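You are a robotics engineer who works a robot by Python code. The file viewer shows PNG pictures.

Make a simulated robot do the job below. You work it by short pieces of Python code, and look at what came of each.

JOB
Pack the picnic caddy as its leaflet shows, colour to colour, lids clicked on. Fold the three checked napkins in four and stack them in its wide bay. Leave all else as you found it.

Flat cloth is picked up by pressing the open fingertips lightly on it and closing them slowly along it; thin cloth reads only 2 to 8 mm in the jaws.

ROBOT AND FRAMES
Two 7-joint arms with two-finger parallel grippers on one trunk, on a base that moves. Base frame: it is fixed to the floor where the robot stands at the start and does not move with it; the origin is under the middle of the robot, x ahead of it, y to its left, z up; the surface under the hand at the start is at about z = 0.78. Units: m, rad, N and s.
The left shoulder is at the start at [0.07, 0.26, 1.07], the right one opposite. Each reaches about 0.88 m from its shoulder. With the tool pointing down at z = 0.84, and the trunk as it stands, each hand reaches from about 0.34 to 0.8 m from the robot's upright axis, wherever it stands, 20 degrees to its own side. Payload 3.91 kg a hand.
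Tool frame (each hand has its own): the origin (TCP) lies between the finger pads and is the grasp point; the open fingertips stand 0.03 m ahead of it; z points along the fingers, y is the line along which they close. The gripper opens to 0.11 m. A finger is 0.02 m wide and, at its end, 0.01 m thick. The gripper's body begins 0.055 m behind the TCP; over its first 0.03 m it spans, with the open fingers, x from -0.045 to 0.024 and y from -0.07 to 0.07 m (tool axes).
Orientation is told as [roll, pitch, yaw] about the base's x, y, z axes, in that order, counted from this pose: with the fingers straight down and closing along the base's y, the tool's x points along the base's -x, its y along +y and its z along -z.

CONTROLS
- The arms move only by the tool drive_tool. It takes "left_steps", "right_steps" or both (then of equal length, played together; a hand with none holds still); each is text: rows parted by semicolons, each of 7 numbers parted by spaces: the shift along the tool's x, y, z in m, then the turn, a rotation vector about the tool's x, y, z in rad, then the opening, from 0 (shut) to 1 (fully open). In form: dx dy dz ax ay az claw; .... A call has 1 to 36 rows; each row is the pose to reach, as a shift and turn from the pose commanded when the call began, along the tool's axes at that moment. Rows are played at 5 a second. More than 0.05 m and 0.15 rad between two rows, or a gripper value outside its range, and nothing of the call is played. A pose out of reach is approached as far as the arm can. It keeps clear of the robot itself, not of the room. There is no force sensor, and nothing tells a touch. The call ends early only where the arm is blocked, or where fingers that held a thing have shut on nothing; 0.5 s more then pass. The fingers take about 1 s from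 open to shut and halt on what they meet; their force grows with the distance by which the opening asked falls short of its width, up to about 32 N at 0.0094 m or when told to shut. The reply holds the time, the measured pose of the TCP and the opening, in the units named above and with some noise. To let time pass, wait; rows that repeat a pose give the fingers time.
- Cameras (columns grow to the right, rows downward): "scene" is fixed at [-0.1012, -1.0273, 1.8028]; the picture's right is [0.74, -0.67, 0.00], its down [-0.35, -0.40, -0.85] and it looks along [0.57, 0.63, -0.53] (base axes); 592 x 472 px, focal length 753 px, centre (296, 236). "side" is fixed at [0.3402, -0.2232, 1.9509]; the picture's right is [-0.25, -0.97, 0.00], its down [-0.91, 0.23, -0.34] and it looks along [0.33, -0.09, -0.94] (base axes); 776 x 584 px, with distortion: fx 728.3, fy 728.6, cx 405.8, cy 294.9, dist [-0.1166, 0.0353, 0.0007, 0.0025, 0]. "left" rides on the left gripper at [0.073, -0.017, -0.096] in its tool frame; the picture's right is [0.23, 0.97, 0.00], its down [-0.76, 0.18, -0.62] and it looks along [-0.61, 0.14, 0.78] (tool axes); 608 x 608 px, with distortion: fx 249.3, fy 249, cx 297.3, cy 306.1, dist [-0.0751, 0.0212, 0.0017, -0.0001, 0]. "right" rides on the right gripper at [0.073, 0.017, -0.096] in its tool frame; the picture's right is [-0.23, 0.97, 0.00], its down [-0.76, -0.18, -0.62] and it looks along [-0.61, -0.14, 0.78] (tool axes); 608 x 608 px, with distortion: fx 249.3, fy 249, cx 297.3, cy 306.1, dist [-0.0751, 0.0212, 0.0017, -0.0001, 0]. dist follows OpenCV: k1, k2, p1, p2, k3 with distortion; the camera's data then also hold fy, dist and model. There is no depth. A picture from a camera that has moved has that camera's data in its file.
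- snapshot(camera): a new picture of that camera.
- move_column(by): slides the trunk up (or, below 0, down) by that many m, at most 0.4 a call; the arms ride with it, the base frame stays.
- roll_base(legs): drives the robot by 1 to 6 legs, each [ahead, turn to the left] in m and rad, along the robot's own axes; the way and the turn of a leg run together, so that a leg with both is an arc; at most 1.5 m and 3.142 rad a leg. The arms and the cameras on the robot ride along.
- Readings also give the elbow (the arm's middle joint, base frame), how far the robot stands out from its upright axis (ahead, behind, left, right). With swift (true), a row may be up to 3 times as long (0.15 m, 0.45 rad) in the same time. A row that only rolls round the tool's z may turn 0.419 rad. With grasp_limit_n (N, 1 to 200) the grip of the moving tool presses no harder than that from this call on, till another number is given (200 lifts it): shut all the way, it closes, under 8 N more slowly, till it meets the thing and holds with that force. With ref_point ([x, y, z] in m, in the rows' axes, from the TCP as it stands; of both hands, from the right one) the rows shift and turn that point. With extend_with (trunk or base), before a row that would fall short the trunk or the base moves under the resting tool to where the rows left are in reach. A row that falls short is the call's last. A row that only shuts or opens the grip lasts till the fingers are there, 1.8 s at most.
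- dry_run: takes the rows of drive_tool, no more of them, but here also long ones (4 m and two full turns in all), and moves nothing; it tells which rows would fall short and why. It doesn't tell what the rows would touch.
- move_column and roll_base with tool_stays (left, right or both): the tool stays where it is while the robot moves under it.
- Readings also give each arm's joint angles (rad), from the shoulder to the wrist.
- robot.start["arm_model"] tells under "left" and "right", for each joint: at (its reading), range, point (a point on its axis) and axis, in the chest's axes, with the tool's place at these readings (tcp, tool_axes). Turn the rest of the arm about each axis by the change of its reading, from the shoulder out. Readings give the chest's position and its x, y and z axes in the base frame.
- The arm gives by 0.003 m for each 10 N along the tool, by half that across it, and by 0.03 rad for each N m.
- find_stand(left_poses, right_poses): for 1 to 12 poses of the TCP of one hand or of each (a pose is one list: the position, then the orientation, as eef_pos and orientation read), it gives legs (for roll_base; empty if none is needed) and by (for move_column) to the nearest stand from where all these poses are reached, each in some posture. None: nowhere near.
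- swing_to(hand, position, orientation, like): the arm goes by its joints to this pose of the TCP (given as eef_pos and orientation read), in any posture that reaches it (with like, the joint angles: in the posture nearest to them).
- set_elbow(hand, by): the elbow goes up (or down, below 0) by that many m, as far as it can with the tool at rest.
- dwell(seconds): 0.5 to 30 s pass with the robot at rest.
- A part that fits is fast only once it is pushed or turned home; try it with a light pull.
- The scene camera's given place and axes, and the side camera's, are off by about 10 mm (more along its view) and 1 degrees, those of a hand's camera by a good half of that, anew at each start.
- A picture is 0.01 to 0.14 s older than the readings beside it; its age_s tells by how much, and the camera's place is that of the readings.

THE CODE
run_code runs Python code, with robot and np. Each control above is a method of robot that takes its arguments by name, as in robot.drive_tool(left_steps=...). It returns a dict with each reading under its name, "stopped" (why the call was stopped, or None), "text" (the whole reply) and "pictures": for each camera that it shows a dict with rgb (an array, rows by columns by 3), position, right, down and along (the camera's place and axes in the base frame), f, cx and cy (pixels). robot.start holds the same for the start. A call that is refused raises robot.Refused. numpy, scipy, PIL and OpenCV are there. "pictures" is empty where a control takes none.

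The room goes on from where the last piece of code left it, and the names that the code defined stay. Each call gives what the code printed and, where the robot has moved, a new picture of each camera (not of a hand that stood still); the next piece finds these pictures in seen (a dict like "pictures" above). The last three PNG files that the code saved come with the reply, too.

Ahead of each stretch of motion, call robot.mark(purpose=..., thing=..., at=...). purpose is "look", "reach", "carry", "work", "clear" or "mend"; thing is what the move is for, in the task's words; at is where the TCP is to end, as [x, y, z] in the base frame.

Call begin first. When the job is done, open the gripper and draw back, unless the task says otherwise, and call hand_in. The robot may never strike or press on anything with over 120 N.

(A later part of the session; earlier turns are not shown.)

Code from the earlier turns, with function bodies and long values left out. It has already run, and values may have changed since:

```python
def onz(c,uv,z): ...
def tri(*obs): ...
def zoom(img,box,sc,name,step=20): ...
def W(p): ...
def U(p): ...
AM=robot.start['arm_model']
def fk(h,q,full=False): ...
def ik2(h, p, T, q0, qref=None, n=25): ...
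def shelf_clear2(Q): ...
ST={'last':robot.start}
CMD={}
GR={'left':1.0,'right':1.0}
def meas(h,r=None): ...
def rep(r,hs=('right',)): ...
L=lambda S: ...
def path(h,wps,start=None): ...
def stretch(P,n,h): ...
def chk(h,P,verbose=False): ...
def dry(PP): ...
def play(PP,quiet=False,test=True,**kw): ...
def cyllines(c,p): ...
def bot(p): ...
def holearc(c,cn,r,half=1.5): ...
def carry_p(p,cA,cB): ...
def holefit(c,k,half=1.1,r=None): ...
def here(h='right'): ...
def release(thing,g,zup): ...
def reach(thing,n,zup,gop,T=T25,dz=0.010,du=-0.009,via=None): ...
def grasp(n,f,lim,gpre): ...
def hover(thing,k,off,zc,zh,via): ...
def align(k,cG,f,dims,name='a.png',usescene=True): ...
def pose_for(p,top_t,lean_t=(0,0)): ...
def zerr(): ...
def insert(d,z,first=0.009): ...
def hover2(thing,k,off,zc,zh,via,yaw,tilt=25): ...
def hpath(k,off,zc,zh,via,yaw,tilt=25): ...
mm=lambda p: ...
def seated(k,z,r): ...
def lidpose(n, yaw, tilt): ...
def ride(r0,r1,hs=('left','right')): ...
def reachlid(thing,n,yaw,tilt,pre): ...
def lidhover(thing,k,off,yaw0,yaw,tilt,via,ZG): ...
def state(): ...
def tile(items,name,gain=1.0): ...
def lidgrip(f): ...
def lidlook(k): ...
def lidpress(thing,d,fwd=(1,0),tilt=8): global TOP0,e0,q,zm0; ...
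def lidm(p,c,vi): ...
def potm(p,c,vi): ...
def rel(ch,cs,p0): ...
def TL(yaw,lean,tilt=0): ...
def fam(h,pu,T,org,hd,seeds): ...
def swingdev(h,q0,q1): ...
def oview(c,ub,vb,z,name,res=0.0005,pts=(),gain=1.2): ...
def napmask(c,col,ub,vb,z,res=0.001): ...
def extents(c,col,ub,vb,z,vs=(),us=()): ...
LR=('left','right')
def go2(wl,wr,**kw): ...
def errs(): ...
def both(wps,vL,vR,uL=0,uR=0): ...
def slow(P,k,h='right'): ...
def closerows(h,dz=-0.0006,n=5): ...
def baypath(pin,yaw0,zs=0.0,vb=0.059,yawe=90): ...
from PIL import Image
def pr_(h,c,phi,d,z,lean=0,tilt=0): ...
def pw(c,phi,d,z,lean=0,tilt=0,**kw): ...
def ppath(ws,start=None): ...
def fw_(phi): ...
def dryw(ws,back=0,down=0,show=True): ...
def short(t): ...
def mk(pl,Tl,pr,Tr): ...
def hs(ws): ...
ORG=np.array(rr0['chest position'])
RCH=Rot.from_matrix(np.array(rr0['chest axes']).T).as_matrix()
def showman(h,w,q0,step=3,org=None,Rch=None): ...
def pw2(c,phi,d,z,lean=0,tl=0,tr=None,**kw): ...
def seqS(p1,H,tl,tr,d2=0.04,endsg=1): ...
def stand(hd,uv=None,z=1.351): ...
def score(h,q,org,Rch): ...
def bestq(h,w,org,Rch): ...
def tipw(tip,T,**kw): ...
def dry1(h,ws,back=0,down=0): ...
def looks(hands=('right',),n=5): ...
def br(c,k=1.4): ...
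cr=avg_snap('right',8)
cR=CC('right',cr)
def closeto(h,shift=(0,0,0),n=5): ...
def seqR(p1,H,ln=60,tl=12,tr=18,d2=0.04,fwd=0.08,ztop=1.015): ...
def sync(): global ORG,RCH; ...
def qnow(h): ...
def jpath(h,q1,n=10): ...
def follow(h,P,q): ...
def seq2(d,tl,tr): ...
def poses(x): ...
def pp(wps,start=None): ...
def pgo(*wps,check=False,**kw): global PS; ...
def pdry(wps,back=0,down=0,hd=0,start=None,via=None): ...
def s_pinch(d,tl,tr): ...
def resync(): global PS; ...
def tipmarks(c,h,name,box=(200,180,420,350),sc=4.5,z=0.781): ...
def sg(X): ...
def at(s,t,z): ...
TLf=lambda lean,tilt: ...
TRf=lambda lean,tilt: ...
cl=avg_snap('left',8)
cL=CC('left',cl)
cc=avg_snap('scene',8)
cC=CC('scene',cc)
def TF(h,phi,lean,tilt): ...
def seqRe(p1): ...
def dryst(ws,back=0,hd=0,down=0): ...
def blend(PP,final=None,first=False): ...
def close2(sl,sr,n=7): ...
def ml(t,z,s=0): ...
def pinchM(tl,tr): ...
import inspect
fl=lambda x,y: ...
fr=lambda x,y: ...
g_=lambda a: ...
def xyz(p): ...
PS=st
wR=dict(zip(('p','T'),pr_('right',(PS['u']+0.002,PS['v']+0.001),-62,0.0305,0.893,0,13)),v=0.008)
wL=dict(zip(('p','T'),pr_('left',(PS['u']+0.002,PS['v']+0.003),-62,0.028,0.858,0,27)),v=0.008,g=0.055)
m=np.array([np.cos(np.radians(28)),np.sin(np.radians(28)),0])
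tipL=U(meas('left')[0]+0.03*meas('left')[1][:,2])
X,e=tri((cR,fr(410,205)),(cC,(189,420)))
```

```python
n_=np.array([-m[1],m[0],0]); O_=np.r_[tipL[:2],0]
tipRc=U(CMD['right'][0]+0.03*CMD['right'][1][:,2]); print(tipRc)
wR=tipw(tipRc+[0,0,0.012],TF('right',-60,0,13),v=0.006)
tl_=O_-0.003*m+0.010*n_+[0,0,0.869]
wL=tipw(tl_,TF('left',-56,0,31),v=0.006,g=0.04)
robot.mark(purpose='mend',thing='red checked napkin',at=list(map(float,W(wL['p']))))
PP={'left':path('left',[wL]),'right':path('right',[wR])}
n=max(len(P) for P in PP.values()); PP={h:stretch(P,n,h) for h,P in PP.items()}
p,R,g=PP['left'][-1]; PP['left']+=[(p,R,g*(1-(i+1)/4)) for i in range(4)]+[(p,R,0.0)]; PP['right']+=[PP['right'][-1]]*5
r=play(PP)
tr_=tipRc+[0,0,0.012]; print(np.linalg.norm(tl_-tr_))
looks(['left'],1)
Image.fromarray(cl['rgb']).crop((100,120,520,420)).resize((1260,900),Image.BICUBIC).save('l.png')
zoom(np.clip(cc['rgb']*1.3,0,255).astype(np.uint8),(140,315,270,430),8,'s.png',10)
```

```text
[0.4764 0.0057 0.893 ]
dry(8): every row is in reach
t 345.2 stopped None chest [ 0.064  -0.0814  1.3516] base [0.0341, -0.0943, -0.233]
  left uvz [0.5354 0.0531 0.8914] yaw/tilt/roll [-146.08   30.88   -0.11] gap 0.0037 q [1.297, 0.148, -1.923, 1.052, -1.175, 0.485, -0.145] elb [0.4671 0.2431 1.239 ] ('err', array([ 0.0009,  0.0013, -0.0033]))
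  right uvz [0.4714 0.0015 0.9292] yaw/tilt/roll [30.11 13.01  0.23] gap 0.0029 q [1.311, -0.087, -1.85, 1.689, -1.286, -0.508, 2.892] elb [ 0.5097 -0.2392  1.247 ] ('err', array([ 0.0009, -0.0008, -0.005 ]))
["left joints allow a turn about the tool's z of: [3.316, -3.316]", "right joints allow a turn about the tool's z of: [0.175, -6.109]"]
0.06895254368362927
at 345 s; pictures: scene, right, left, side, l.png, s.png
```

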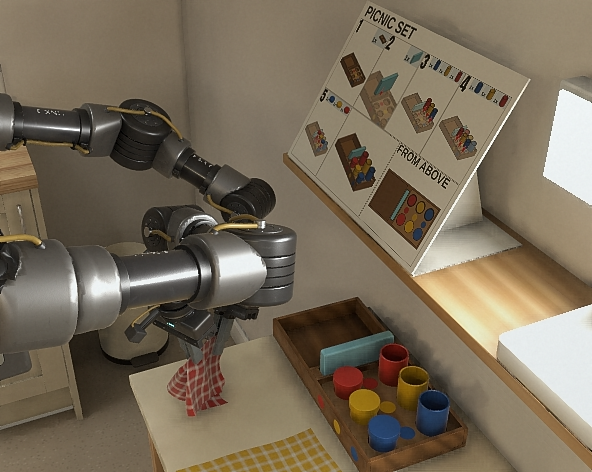

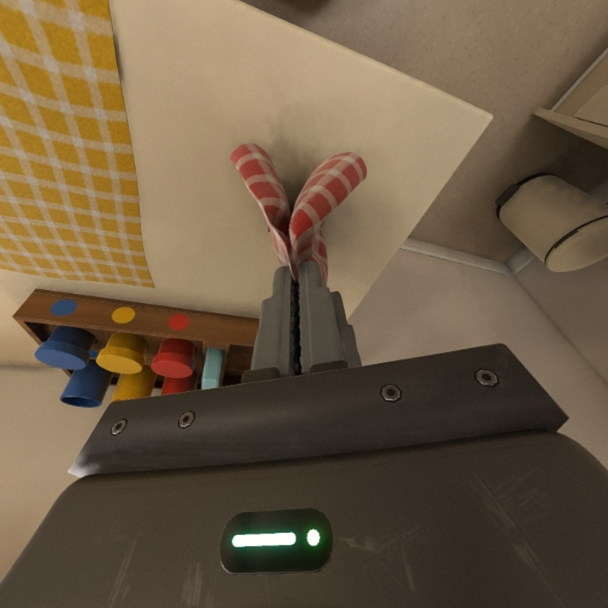

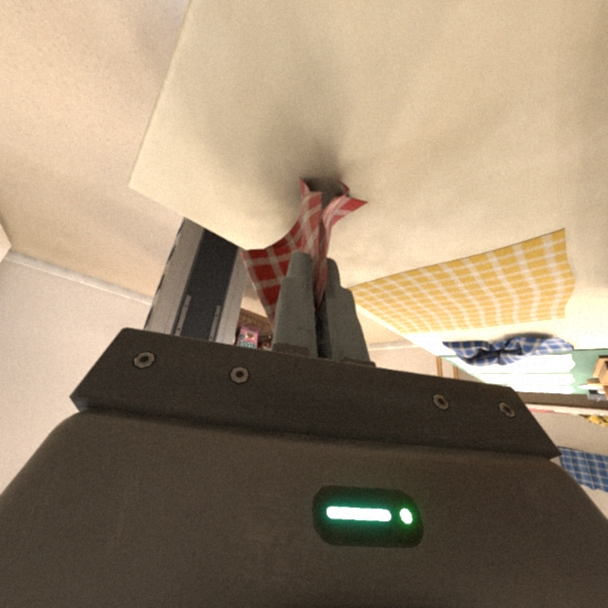

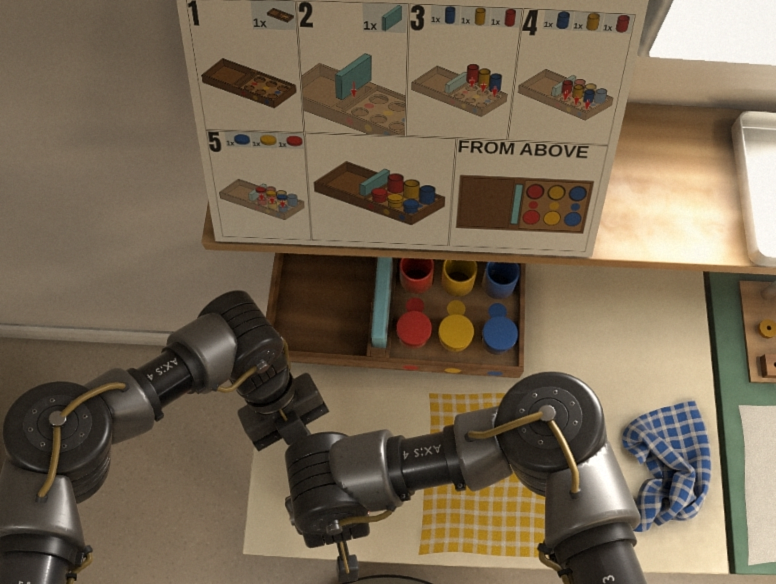

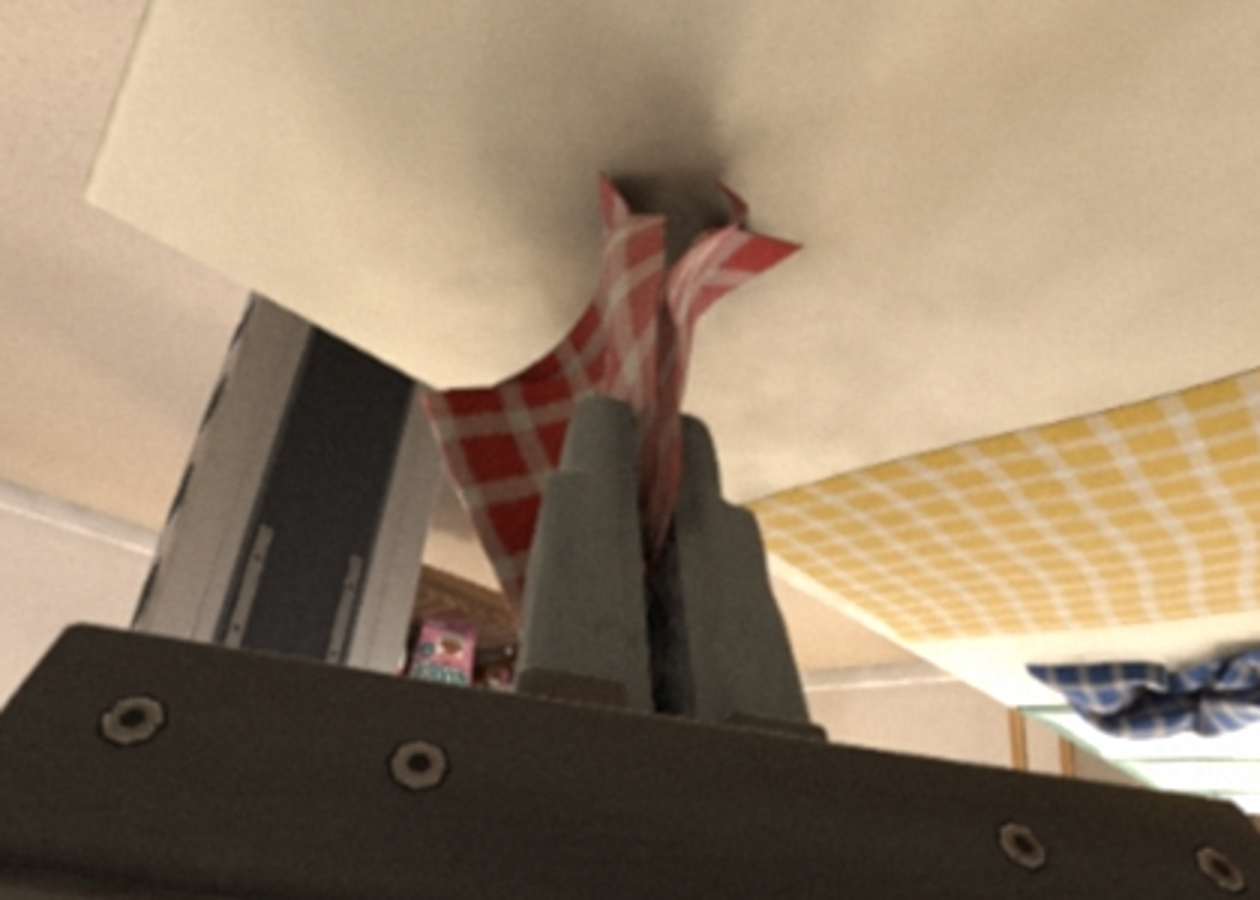

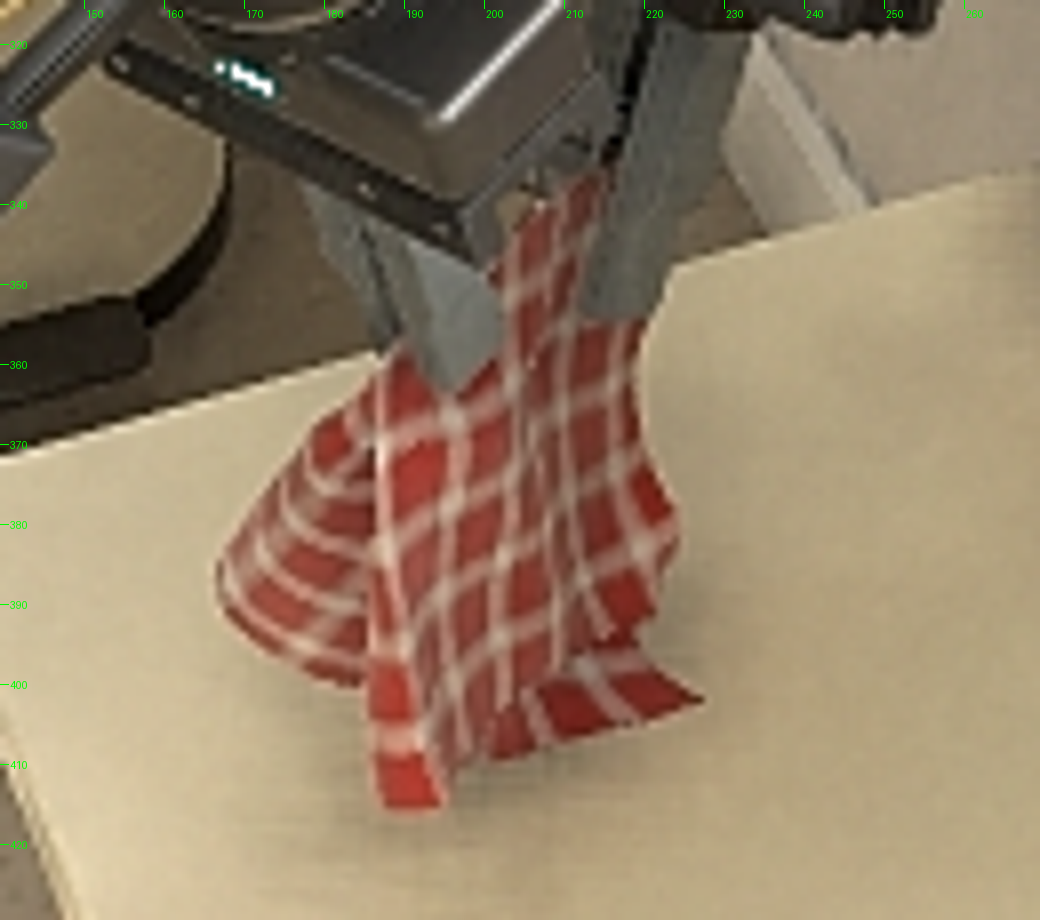

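```python
cm=(tl_+tr_)/2
PS.update(u=cm[0],v=cm[1],phi=-58,d=0.0335,z=0.89,lean=0,tl=24,tr=13,g=0)
wps=[dict(c=(0.53,0.032),phi=-48,z=0.912,lean=6,tl=18,tr=10,r=0.4,s=0.02),dict(c=(0.575,0.048),phi=-22,z=0.92,lean=18,tl=17,tr=9,r=0.4),dict(c=(0.60,0.06),phi=0,z=0.925,lean=26,tl=17,tr=8)]
PP,st=pp(wps); PP=blend(PP,first=True)
for h in LR: chk(h,PP[h])
dry(PP)
lay=[dict(c=(0.735,0.066),z=0.885,lean=28,r=0.4),dict(c=(0.785,0.066),z=0.845,lean=25,r=0.4),dict(c=(0.818,0.066),z=0.797,lean=20),dict(c=(0.845,0.066),z=0.80,lean=22)]
s0=dict(st,u=0.66,v=0.066)
for back,down,hd in [(-0.06,0,0),(-0.06,0.08,0),(-0.06,0.08,10),(-0.06,0.14,10),(-0.06,0.2,10),(-0.06,0.14,18)]:
    print(back,down,hd,pdry(lay,back,down,hd,start=s0)[:400])
```

```text
rows 13 bad [] margin 0.38 shelf 0.042 elbow z 1.24
rows 13 bad [] margin 0.12 shelf 0.126 elbow z 1.26
dry(13): every row is in reach
-0.06 0 0 (12/12) l[11,12] joint 3 at its end 0.004/0.0 | r[7,8,9,10,11,12] BODY 0.016/0.017
-0.06 0.08 0 (12/12) r[9,10,11,12] joint 2, 3 at its end 0.004/0.0
-0.06 0.08 10 (12/12) l[11,12] joint 3 at its end 0.014/0.017
-0.06 0.14 10 (12/12) OK
-0.06 0.2 10 (12/12) OK
-0.06 0.14 18 (12/12) l[9,10,11,12] joint 2, 3 at its end 0.011/0.017
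at 345 s; pictures: scene, side
```

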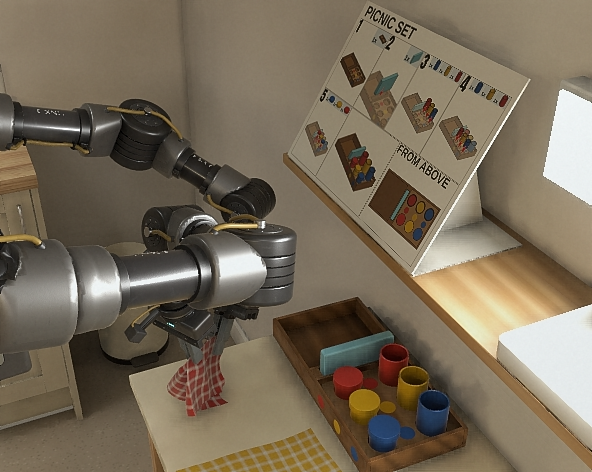

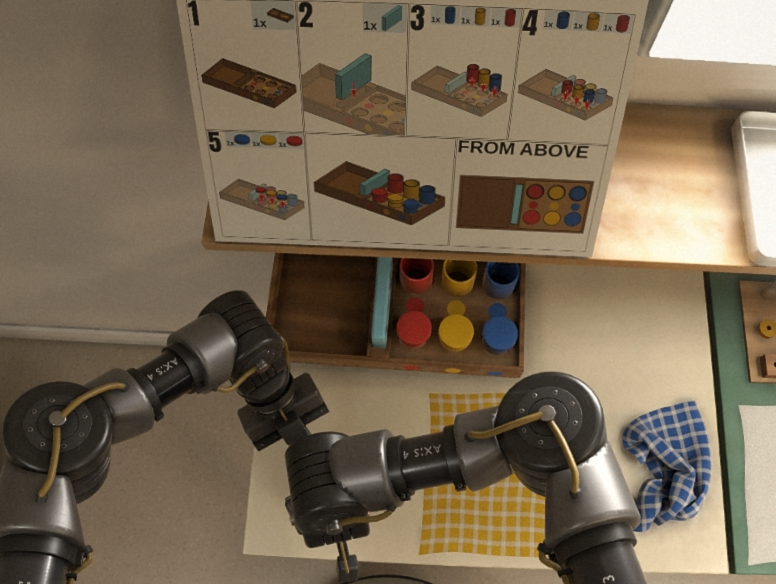

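```python
robot.mark(purpose='carry',thing='red checked napkin',at=list(map(float,PP['right'][-1][0])))
r=play(PP); PS=st; sync()
looks(['left','right'],1)
Image.fromarray(cl['rgb']).crop((100,120,520,420)).resize((1260,900),Image.BICUBIC).save('l.png')
Image.fromarray(cr['rgb']).crop((100,80,520,400)).resize((1260,960),Image.BICUBIC).save('r.png')
zoom(np.clip(cc['rgb']*1.3,0,255).astype(np.uint8),(190,270,330,400),7,'s.png',10)
```

```text
dry(13): every row is in reach
t 348.4 stopped None chest [ 0.0641 -0.0813  1.3505] base [0.0341, -0.0943, -0.233]
  left uvz [0.5885 0.1036 0.9465] yaw/tilt/roll [-97.26  15.3   26.81] gap 0.0037 q [1.173, 0.611, -1.607, 1.815, -0.819, -0.564, 0.757] elb [0.3932 0.4018 1.223 ] ('err', array([ 0.0011,  0.0013, -0.0043]))
  right uvz [0.5871 0.0226 0.9475] yaw/tilt/roll [ 93.59   7.28 -26.3 ] gap 0.0029 q [1.506, -0.168, -2.105, 1.482, -0.974, -0.489, 1.7] elb [ 0.5144 -0.2123  1.311 ] ('err', array([ 0.0002,  0.0003, -0.0042]))
["left joints allow a turn about the tool's z of: [4.014, -2.443]", "right joints allow a turn about the tool's z of: [1.92, -4.887]"]
at 350 s; pictures: scene, right, left, side, l.png, r.png, s.png
```

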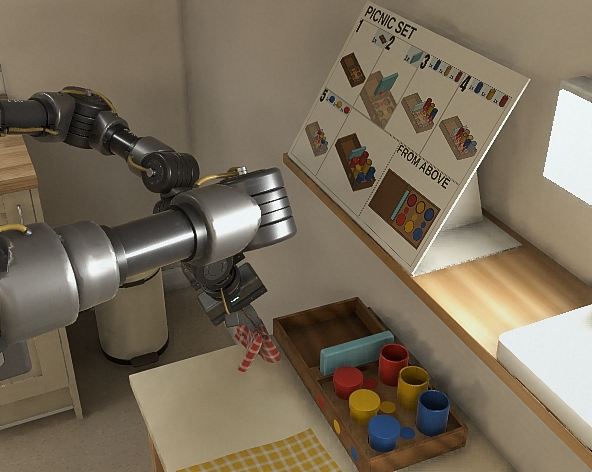

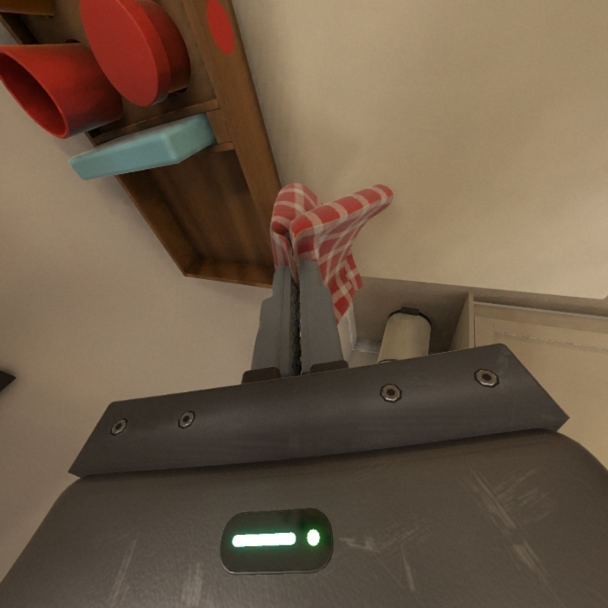

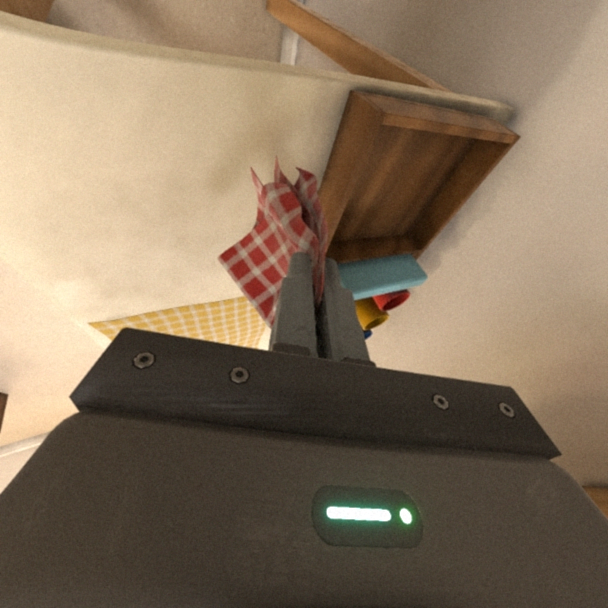

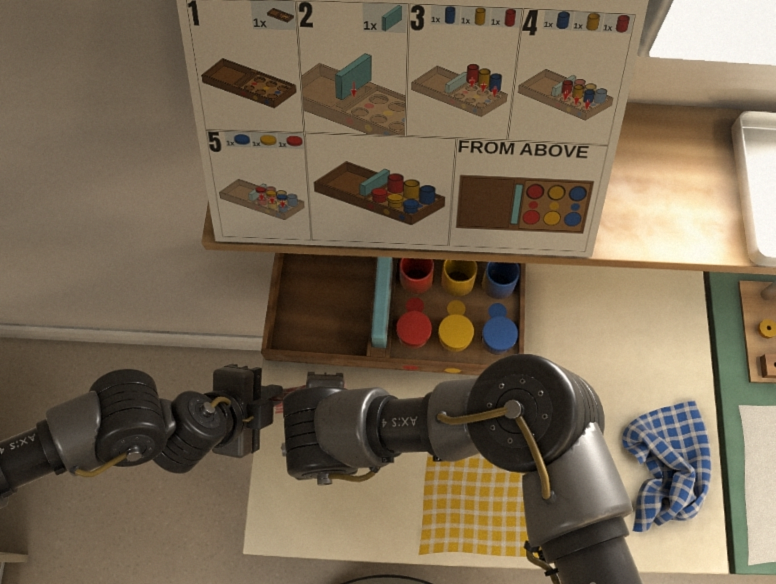

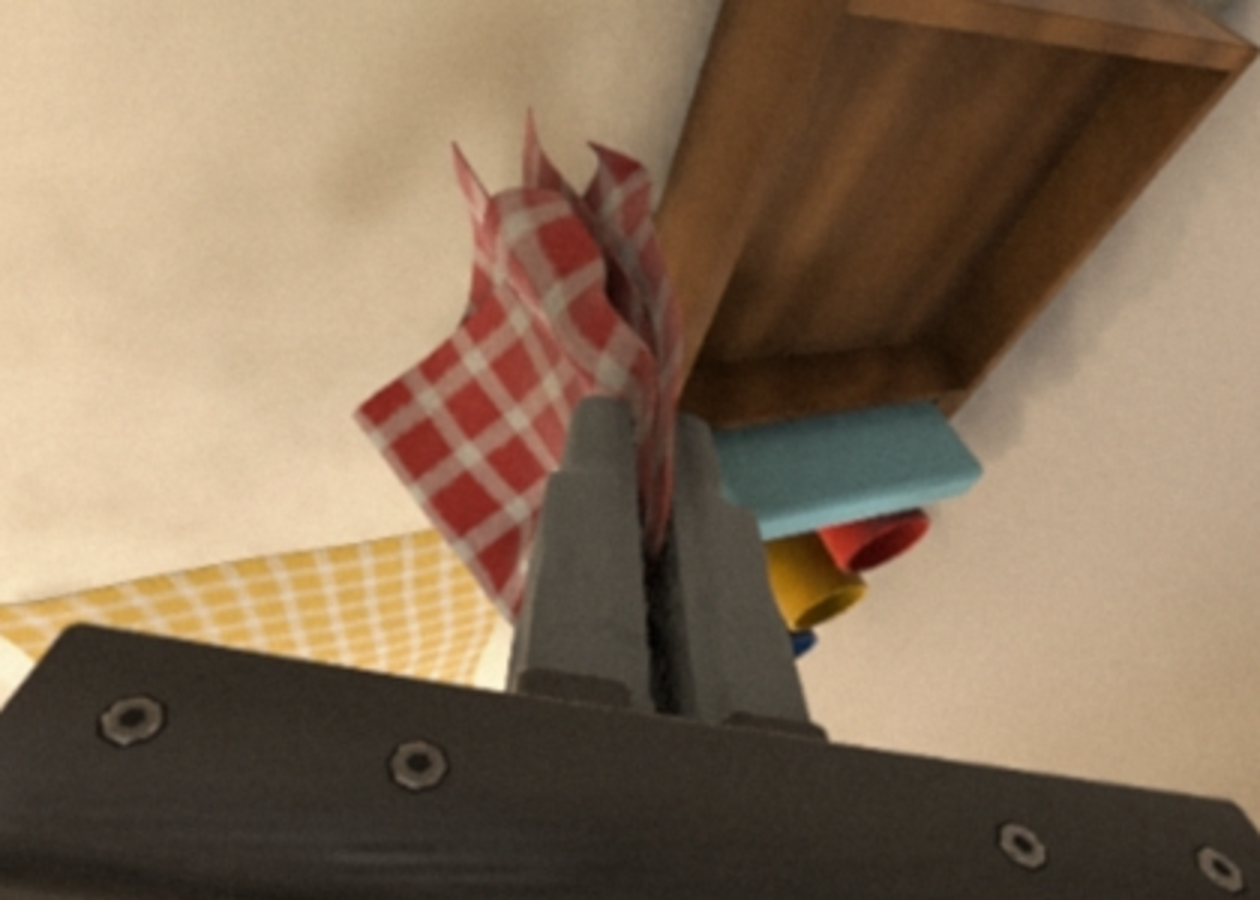

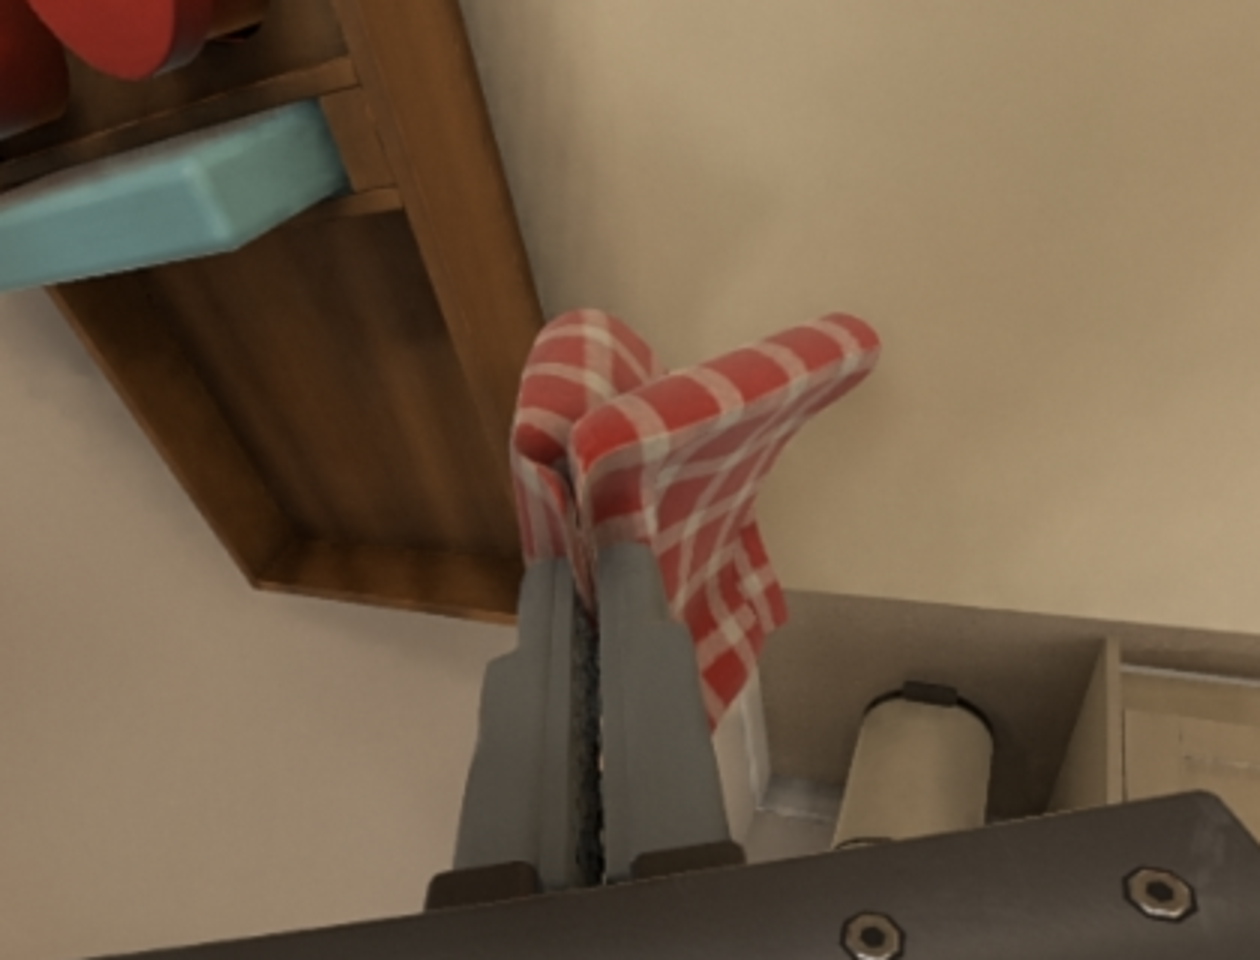

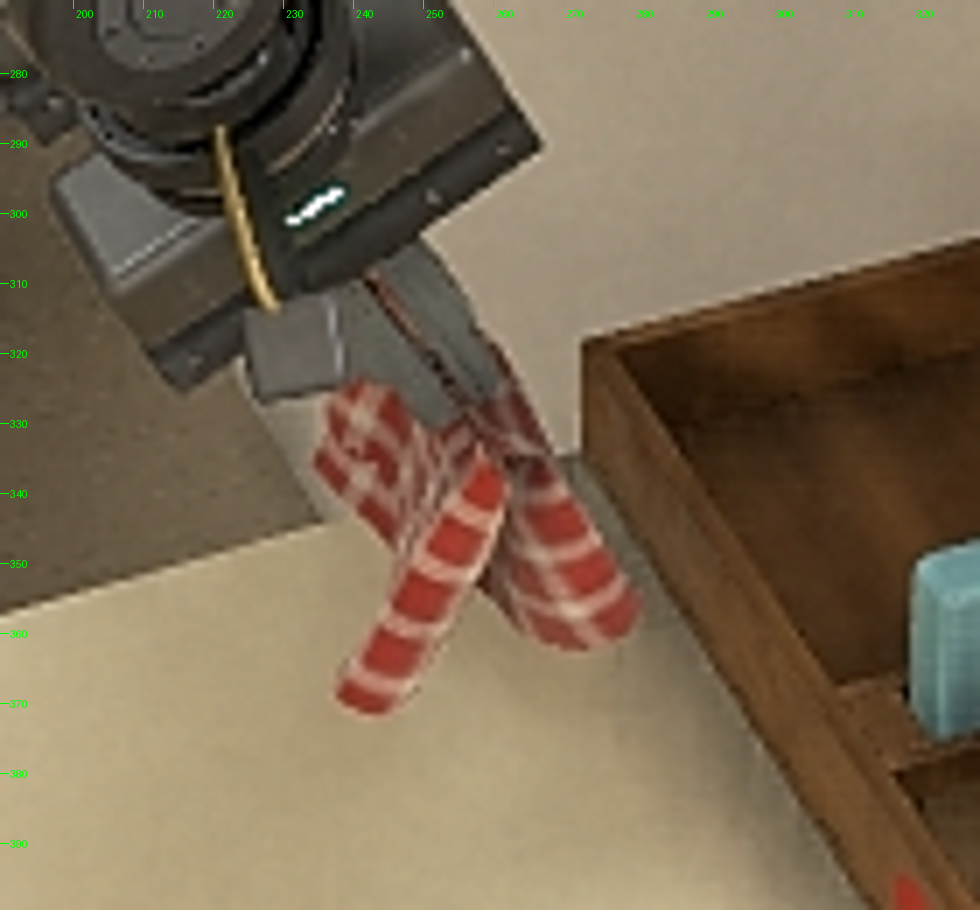

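```python
X,e=tri((cL,fl(354,414)),(cR,fr(862,350))); print('rear crease end',U(X),e)
X,e=tri((cL,fl(453,143)),(cR,fr(788,620))); print('rear corner',U(X),e)
X,e=tri((cR,fr(850,320)),(cC,(241,371))); print('rear crease',U(X),e)
X,e=tri((cR,fr(590,312)),(cC,(277,361))); print('front crease',U(X),e)
s0=dict(PS)
lay=[dict(c=(0.66,0.062),z=0.905,lean=26,r=0.4),dict(c=(0.735,0.064),z=0.885,lean=24,r=0.4),dict(c=(0.785,0.064),z=0.845,lean=20,r=0.4),dict(c=(0.818,0.064),z=0.797,lean=14),dict(c=(0.845,0.064),z=0.80,lean=20)]
for back,down,hd in [(-0.06,0.14,0),(-0.06,0.14,5),(-0.06,0.2,5),(-0.06,0.26,5),(-0.04,0.2,5),(-0.06,0.2,9)]:
    print(back,down,hd,pdry(lay,back,down,hd,start=s0)[:400])
print([l for l in ST['last']['text'].split('\n') if l.startswith(('trunk','stands','robot'))])
```

```text
rear crease end [0.5632 0.0201 0.8338] [0.0032, 0.0032]
rear corner [0.5862 0.1091 0.8383] [0.0013, 0.0013]
rear crease [0.5692 0.0167 0.8259] [0.0014, 0.0014]
front crease [0.6376 0.0081 0.833 ] [0.0006, 0.0006]
-0.06 0.14 0 (14/14) r[14] joint 2, 3 at its end 0.008/0.017
-0.06 0.14 5 (14/14) OK
-0.06 0.2 5 (14/14) OK
-0.06 0.26 5 (14/14) OK
-0.04 0.2 5 (14/14) OK
-0.06 0.2 9 (14/14) OK
['trunk travel left (down, up): [-0.861, 0.079]', 'robot x, y, heading: [0.0341, -0.0943, -0.233]', 'stands out: [0.57, 0.28, 0.52, 0.32]']
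at 350 s; pictures: scene, side
```

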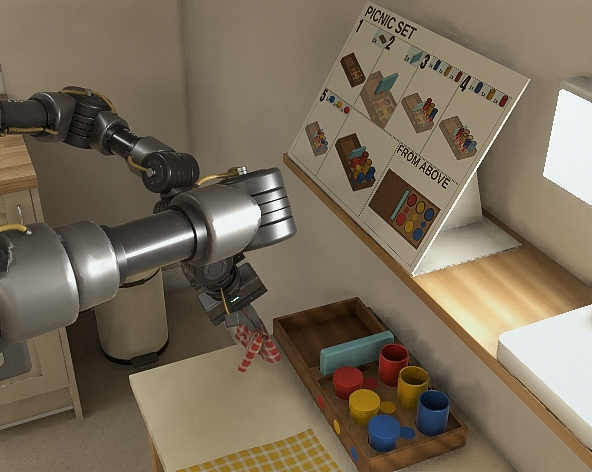

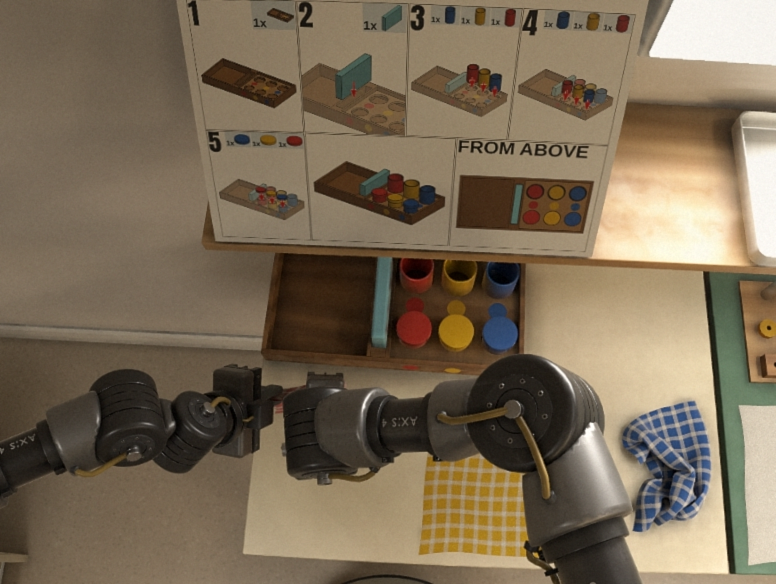

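```python
robot.mark(purpose='carry',thing='red checked napkin',at=list(map(float,W([0.81,0.026,0.826]))))
r=robot.move_column(by=-0.19,tool_stays='both'); ST['last']=r; rep(r,LR)
r=robot.roll_base(legs=[[0.05,0.087]],tool_stays='both'); ST['last']=r; rep(r,LR)
resync(); PS['g']=0
for h in LR: GR[h]=0.0
lay=[dict(c=(0.665,0.060),z=0.895,lean=24,tl=17,tr=7,phi=0,d=0.0335,r=0.4,s=0.018),dict(c=(0.735,0.060),z=0.875,lean=20,r=0.4,s=0.015),dict(c=(0.785,0.060),z=0.845,lean=16,r=0.4,s=0.012),dict(c=(0.812,0.060),z=0.80,lean=12,s=0.012)]
PP,st=pp(lay)
for h in LR: chk(h,PP[h])
dry(PP)
```

```text
t 353.4 stopped None chest [ 0.0639 -0.0815  1.1608] base [0.0341, -0.0943, -0.233]
  left uvz [0.5882 0.1033 0.9474] yaw/tilt/roll [-97.37  15.3   26.81] gap 0.0037 q [1.574, 0.618, -1.492, 2.053, -1.232, -0.311, 1.222] elb [0.4169 0.4066 1.165 ] ('err', array([ 0.0008,  0.001 , -0.0034]))
  right uvz [0.5875 0.0221 0.948 ] yaw/tilt/roll [ 93.53   7.28 -26.3 ] gap 0.0029 q [1.859, -0.101, -1.843, 1.698, -1.239, -0.229, 1.861] elb [ 0.51   -0.2338  1.259 ] ('err', array([ 0.0005, -0.0002, -0.0037]))
t 356.0 stopped None chest [ 0.1139 -0.0748  1.1616] base [0.0803, -0.1045, -0.148]
  left uvz [0.5888 0.1028 0.9471] yaw/tilt/roll [-97.37  15.18  26.93] gap 0.0037 q [1.581, 0.517, -1.496, 2.157, -1.269, -0.347, 1.34] elb [0.4466 0.4122 1.167 ] ('err', array([ 0.0014,  0.0005, -0.0037]))
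  right uvz [0.588  0.0219 0.9473] yaw/tilt/roll [ 93.82   7.51 -26.01] gap 0.0029 q [1.888, -0.045, -1.838, 1.969, -1.323, -0.267, 2.154] elb [ 0.5742 -0.2082  1.271 ] ('err', array([ 0.001 , -0.0004, -0.0044]))
{'u': 0.6011, 'v': 0.0602, 'phi': 0.1113, 'd': 0.0339, 'z': 0.9209, 'lean': 25.8463, 'tl': 16.8798, 'tr': 8.3725, 'g': 0.0} res 0.0003
rows 19 bad [] margin 0.36 shelf 0.002 elbow z 1.13
rows 19 bad [] margin 0.23 shelf -0.010 elbow z 1.14
dry(19): every row is in reach
at 357 s; pictures: scene, side
```

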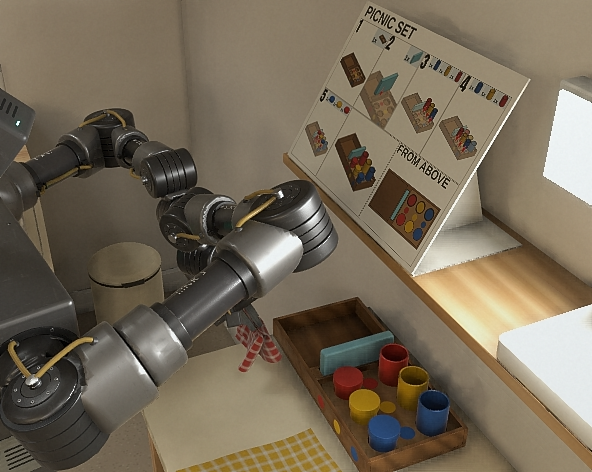

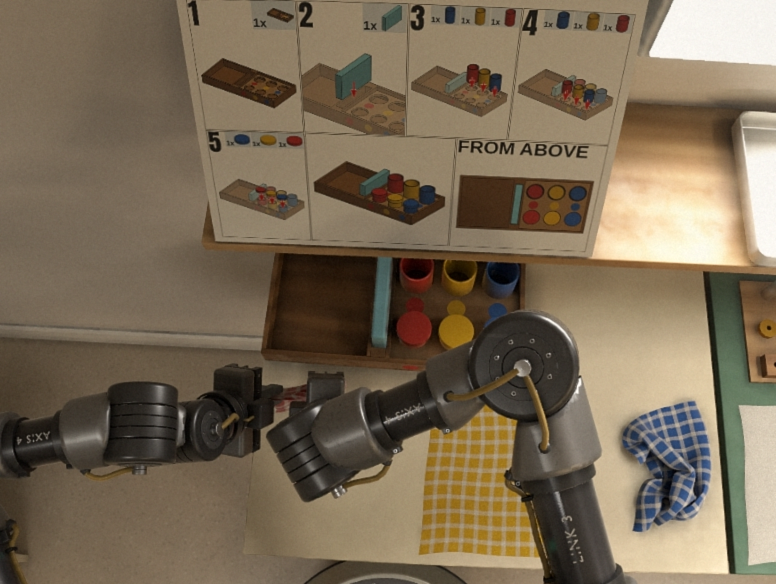

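```python
for L in [(24,20,16,12),(26,25,23,20),(28,29,27,23),(30,32,30,26)]:
    lay=[dict(c=(0.665,0.060),z=0.895,lean=L[0],tl=17,tr=7,phi=0,d=0.0335,r=0.4,s=0.018),dict(c=(0.735,0.060),z=0.875,lean=L[1],r=0.4,s=0.015),dict(c=(0.785,0.060),z=0.845,lean=L[2],r=0.4,s=0.012),dict(c=(0.812,0.060),z=0.80,lean=L[3],s=0.012)]
    PP,st=pp(lay); print(L)
    for h in LR: chk(h,PP[h])
```

```text
(24, 20, 16, 12)
rows 19 bad [] margin 0.36 shelf 0.002 elbow z 1.13
rows 19 bad [] margin 0.23 shelf -0.010 elbow z 1.14
(26, 25, 23, 20)
rows 19 bad [] margin 0.36 shelf 0.023 elbow z 1.12
rows 19 bad [] margin 0.32 shelf 0.006 elbow z 1.14
(28, 29, 27, 23)
rows 19 bad [] margin 0.36 shelf 0.037 elbow z 1.11
rows 19 bad [] margin 0.32 shelf 0.016 elbow z 1.14
(30, 32, 30, 26)
rows 19 bad [] margin 0.36 shelf 0.048 elbow z 1.11
rows 19 bad [] margin 0.31 shelf 0.024 elbow z 1.13
at 357 s; pictures: none, as the robot has not moved
```

```python
L=(26,26,24,20)
lay=[dict(c=(0.665,0.060),z=0.895,lean=L[0],tl=17,tr=7,phi=0,d=0.0335,r=0.4,s=0.018),dict(c=(0.735,0.060),z=0.872,lean=L[1],r=0.4,s=0.015),dict(c=(0.785,0.060),z=0.843,lean=L[2],r=0.4,s=0.012),dict(c=(0.812,0.060),z=0.80,lean=L[3],s=0.012)]
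PP,st=pp(lay)
def chk3(h,P,q=None):
    r=ST['last']; Rch=RCH; o=ORG; q=np.array(r[h+'_joint angles']) if q is None else q
    for i,(p,Q,g) in enumerate(P):
        q,ok=ik2(h,(p-o)@Rch,Rch.T@Q,q,n=3); X=U(fk(h,q,True)[2]@Rch.T+o)
        if i%2==0: print(i,ok,q.round(2),'elb',X[3].round(3),'wr',X[5].round(3),'%.3f'%shelf_clear2(X))
chk3('right',PP['right'])
print(np.array(AM['right']['range']))
```

```text
0 True [ 1.99 -0.08 -1.99  1.96 -1.14 -0.23  2.16] elb [ 0.561 -0.2    1.303] wr [ 0.514 -0.005  1.114] 0.081
2 True [ 1.96 -0.06 -2.04  1.85 -1.09 -0.22  2.04] elb [ 0.567 -0.205  1.291] wr [ 0.546 -0.002  1.101] 0.075
4 True [ 1.9  -0.04 -2.04  1.74 -1.08 -0.22  1.92] elb [ 0.576 -0.212  1.271] wr [ 0.577 -0.001  1.089] 0.066
6 True [ 1.85 -0.02 -2.04  1.63 -1.08 -0.22  1.8 ] elb [ 0.584 -0.219  1.252] wr [ 0.605 -0.     1.079] 0.058
8 True [ 1.8  -0.01 -2.02  1.52 -1.07 -0.21  1.68] elb [ 0.589 -0.223  1.234] wr [ 0.632 -0.     1.07 ] 0.043
10 True [ 1.75  0.   -2.    1.41 -1.06 -0.2   1.57] elb [ 0.593 -0.225  1.215] wr [ 0.657 -0.     1.06 ] 0.024
12 True [ 1.7  -0.   -1.98  1.29 -1.05 -0.18  1.46] elb [ 0.595 -0.223  1.197] wr [ 0.68 -0.    1.05] 0.012
14 True [ 1.64 -0.01 -1.96  1.16 -1.04 -0.16  1.36] elb [ 0.595 -0.219  1.178] wr [ 0.702 -0.     1.037] 0.010
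16 True [ 1.59 -0.04 -1.94  1.02 -1.03 -0.12  1.25] elb [ 0.593 -0.21   1.157] wr [ 0.721 -0.     1.02 ] 0.016
18 True [ 1.54 -0.07 -1.92  0.88 -1.03 -0.08  1.15] elb [ 0.588 -0.199  1.139] wr [ 0.737 -0.     1.005] 0.026
[[-1.1519  2.9671]
 [-0.4014  2.5656]
 [-2.5656  2.5656]
 [ 0.0349  2.5133]
 [-1.4661  1.4661]
 [-2.0071  2.0071]
 [-3.002   3.002 ]]
at 357 s; pictures: none, as the robot has not moved
```

```python
def shelf_now():
    r=ST['last']; sync()
    return {h:round(float(shelf_clear2(U(fk(h,np.array(r[h+'_joint angles']),True)[2]@RCH.T+ORG))),3) for h in LR}
layA=[dict(c=(0.665,0.060),z=0.893,lean=27,tl=17,tr=7,phi=0,d=0.0335,r=0.4,s=0.018),dict(c=(0.735,0.060),z=0.857,lean=27,s=0.015)]
layB=[dict(c=(0.778,0.060),z=0.838,lean=25,r=0.4,s=0.012),dict(c=(0.812,0.060),z=0.80,lean=20,s=0.012)]
PP,st=pp(layA+layB)
for h in LR: chk(h,PP[h])
robot.mark(purpose='carry',thing='red checked napkin',at=list(map(float,PP['right'][-1][0])))
r=pgo(*layA); print(shelf_now())
looks(['left','right'],1)
Image.fromarray(cl['rgb']).crop((60,80,520,420)).resize((1150,850),Image.BICUBIC).save('l.png')
Image.fromarray(cr['rgb']).crop((100,80,560,420)).resize((1150,850),Image.BICUBIC).save('r.png')
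zoom(np.clip(cc['rgb']*1.3,0,255).astype(np.uint8),(250,270,400,400),7,'s.png',10)
```

```text
rows 20 bad [] margin 0.36 shelf 0.037 elbow z 1.12
rows 20 bad [] margin 0.32 shelf 0.017 elbow z 1.14
dry(11): every row is in reach
t 359.4 stopped None chest [ 0.1139 -0.0748  1.1624] base [0.0803, -0.1045, -0.148]
  left uvz [0.7218 0.1019 0.8823] yaw/tilt/roll [-97.78  15.13  28.07] gap 0.0037 q [1.457, 0.389, -1.559, 1.555, -1.009, -0.293, 0.808] elb [0.47   0.3705 1.122 ] ('err', array([-0.0002, -0.0004, -0.0003]))
  right uvz [0.722  0.0229 0.8841] yaw/tilt/roll [ 93.31   6.53 -27.1 ] gap 0.0029 q [1.751, -0.003, -2.021, 1.489, -1.054, -0.264, 1.642] elb [ 0.5919 -0.2234  1.217 ] ('err', array([0.0006, 0.0001, 0.0006]))
["left joints allow a turn about the tool's z of: [3.142, -2.443]", "right joints allow a turn about the tool's z of: [1.571, -4.887]"]
{'left': 0.055, 'right': 0.041}
at 359 s; pictures: scene, right, left, side, l.png, r.png, s.png
```

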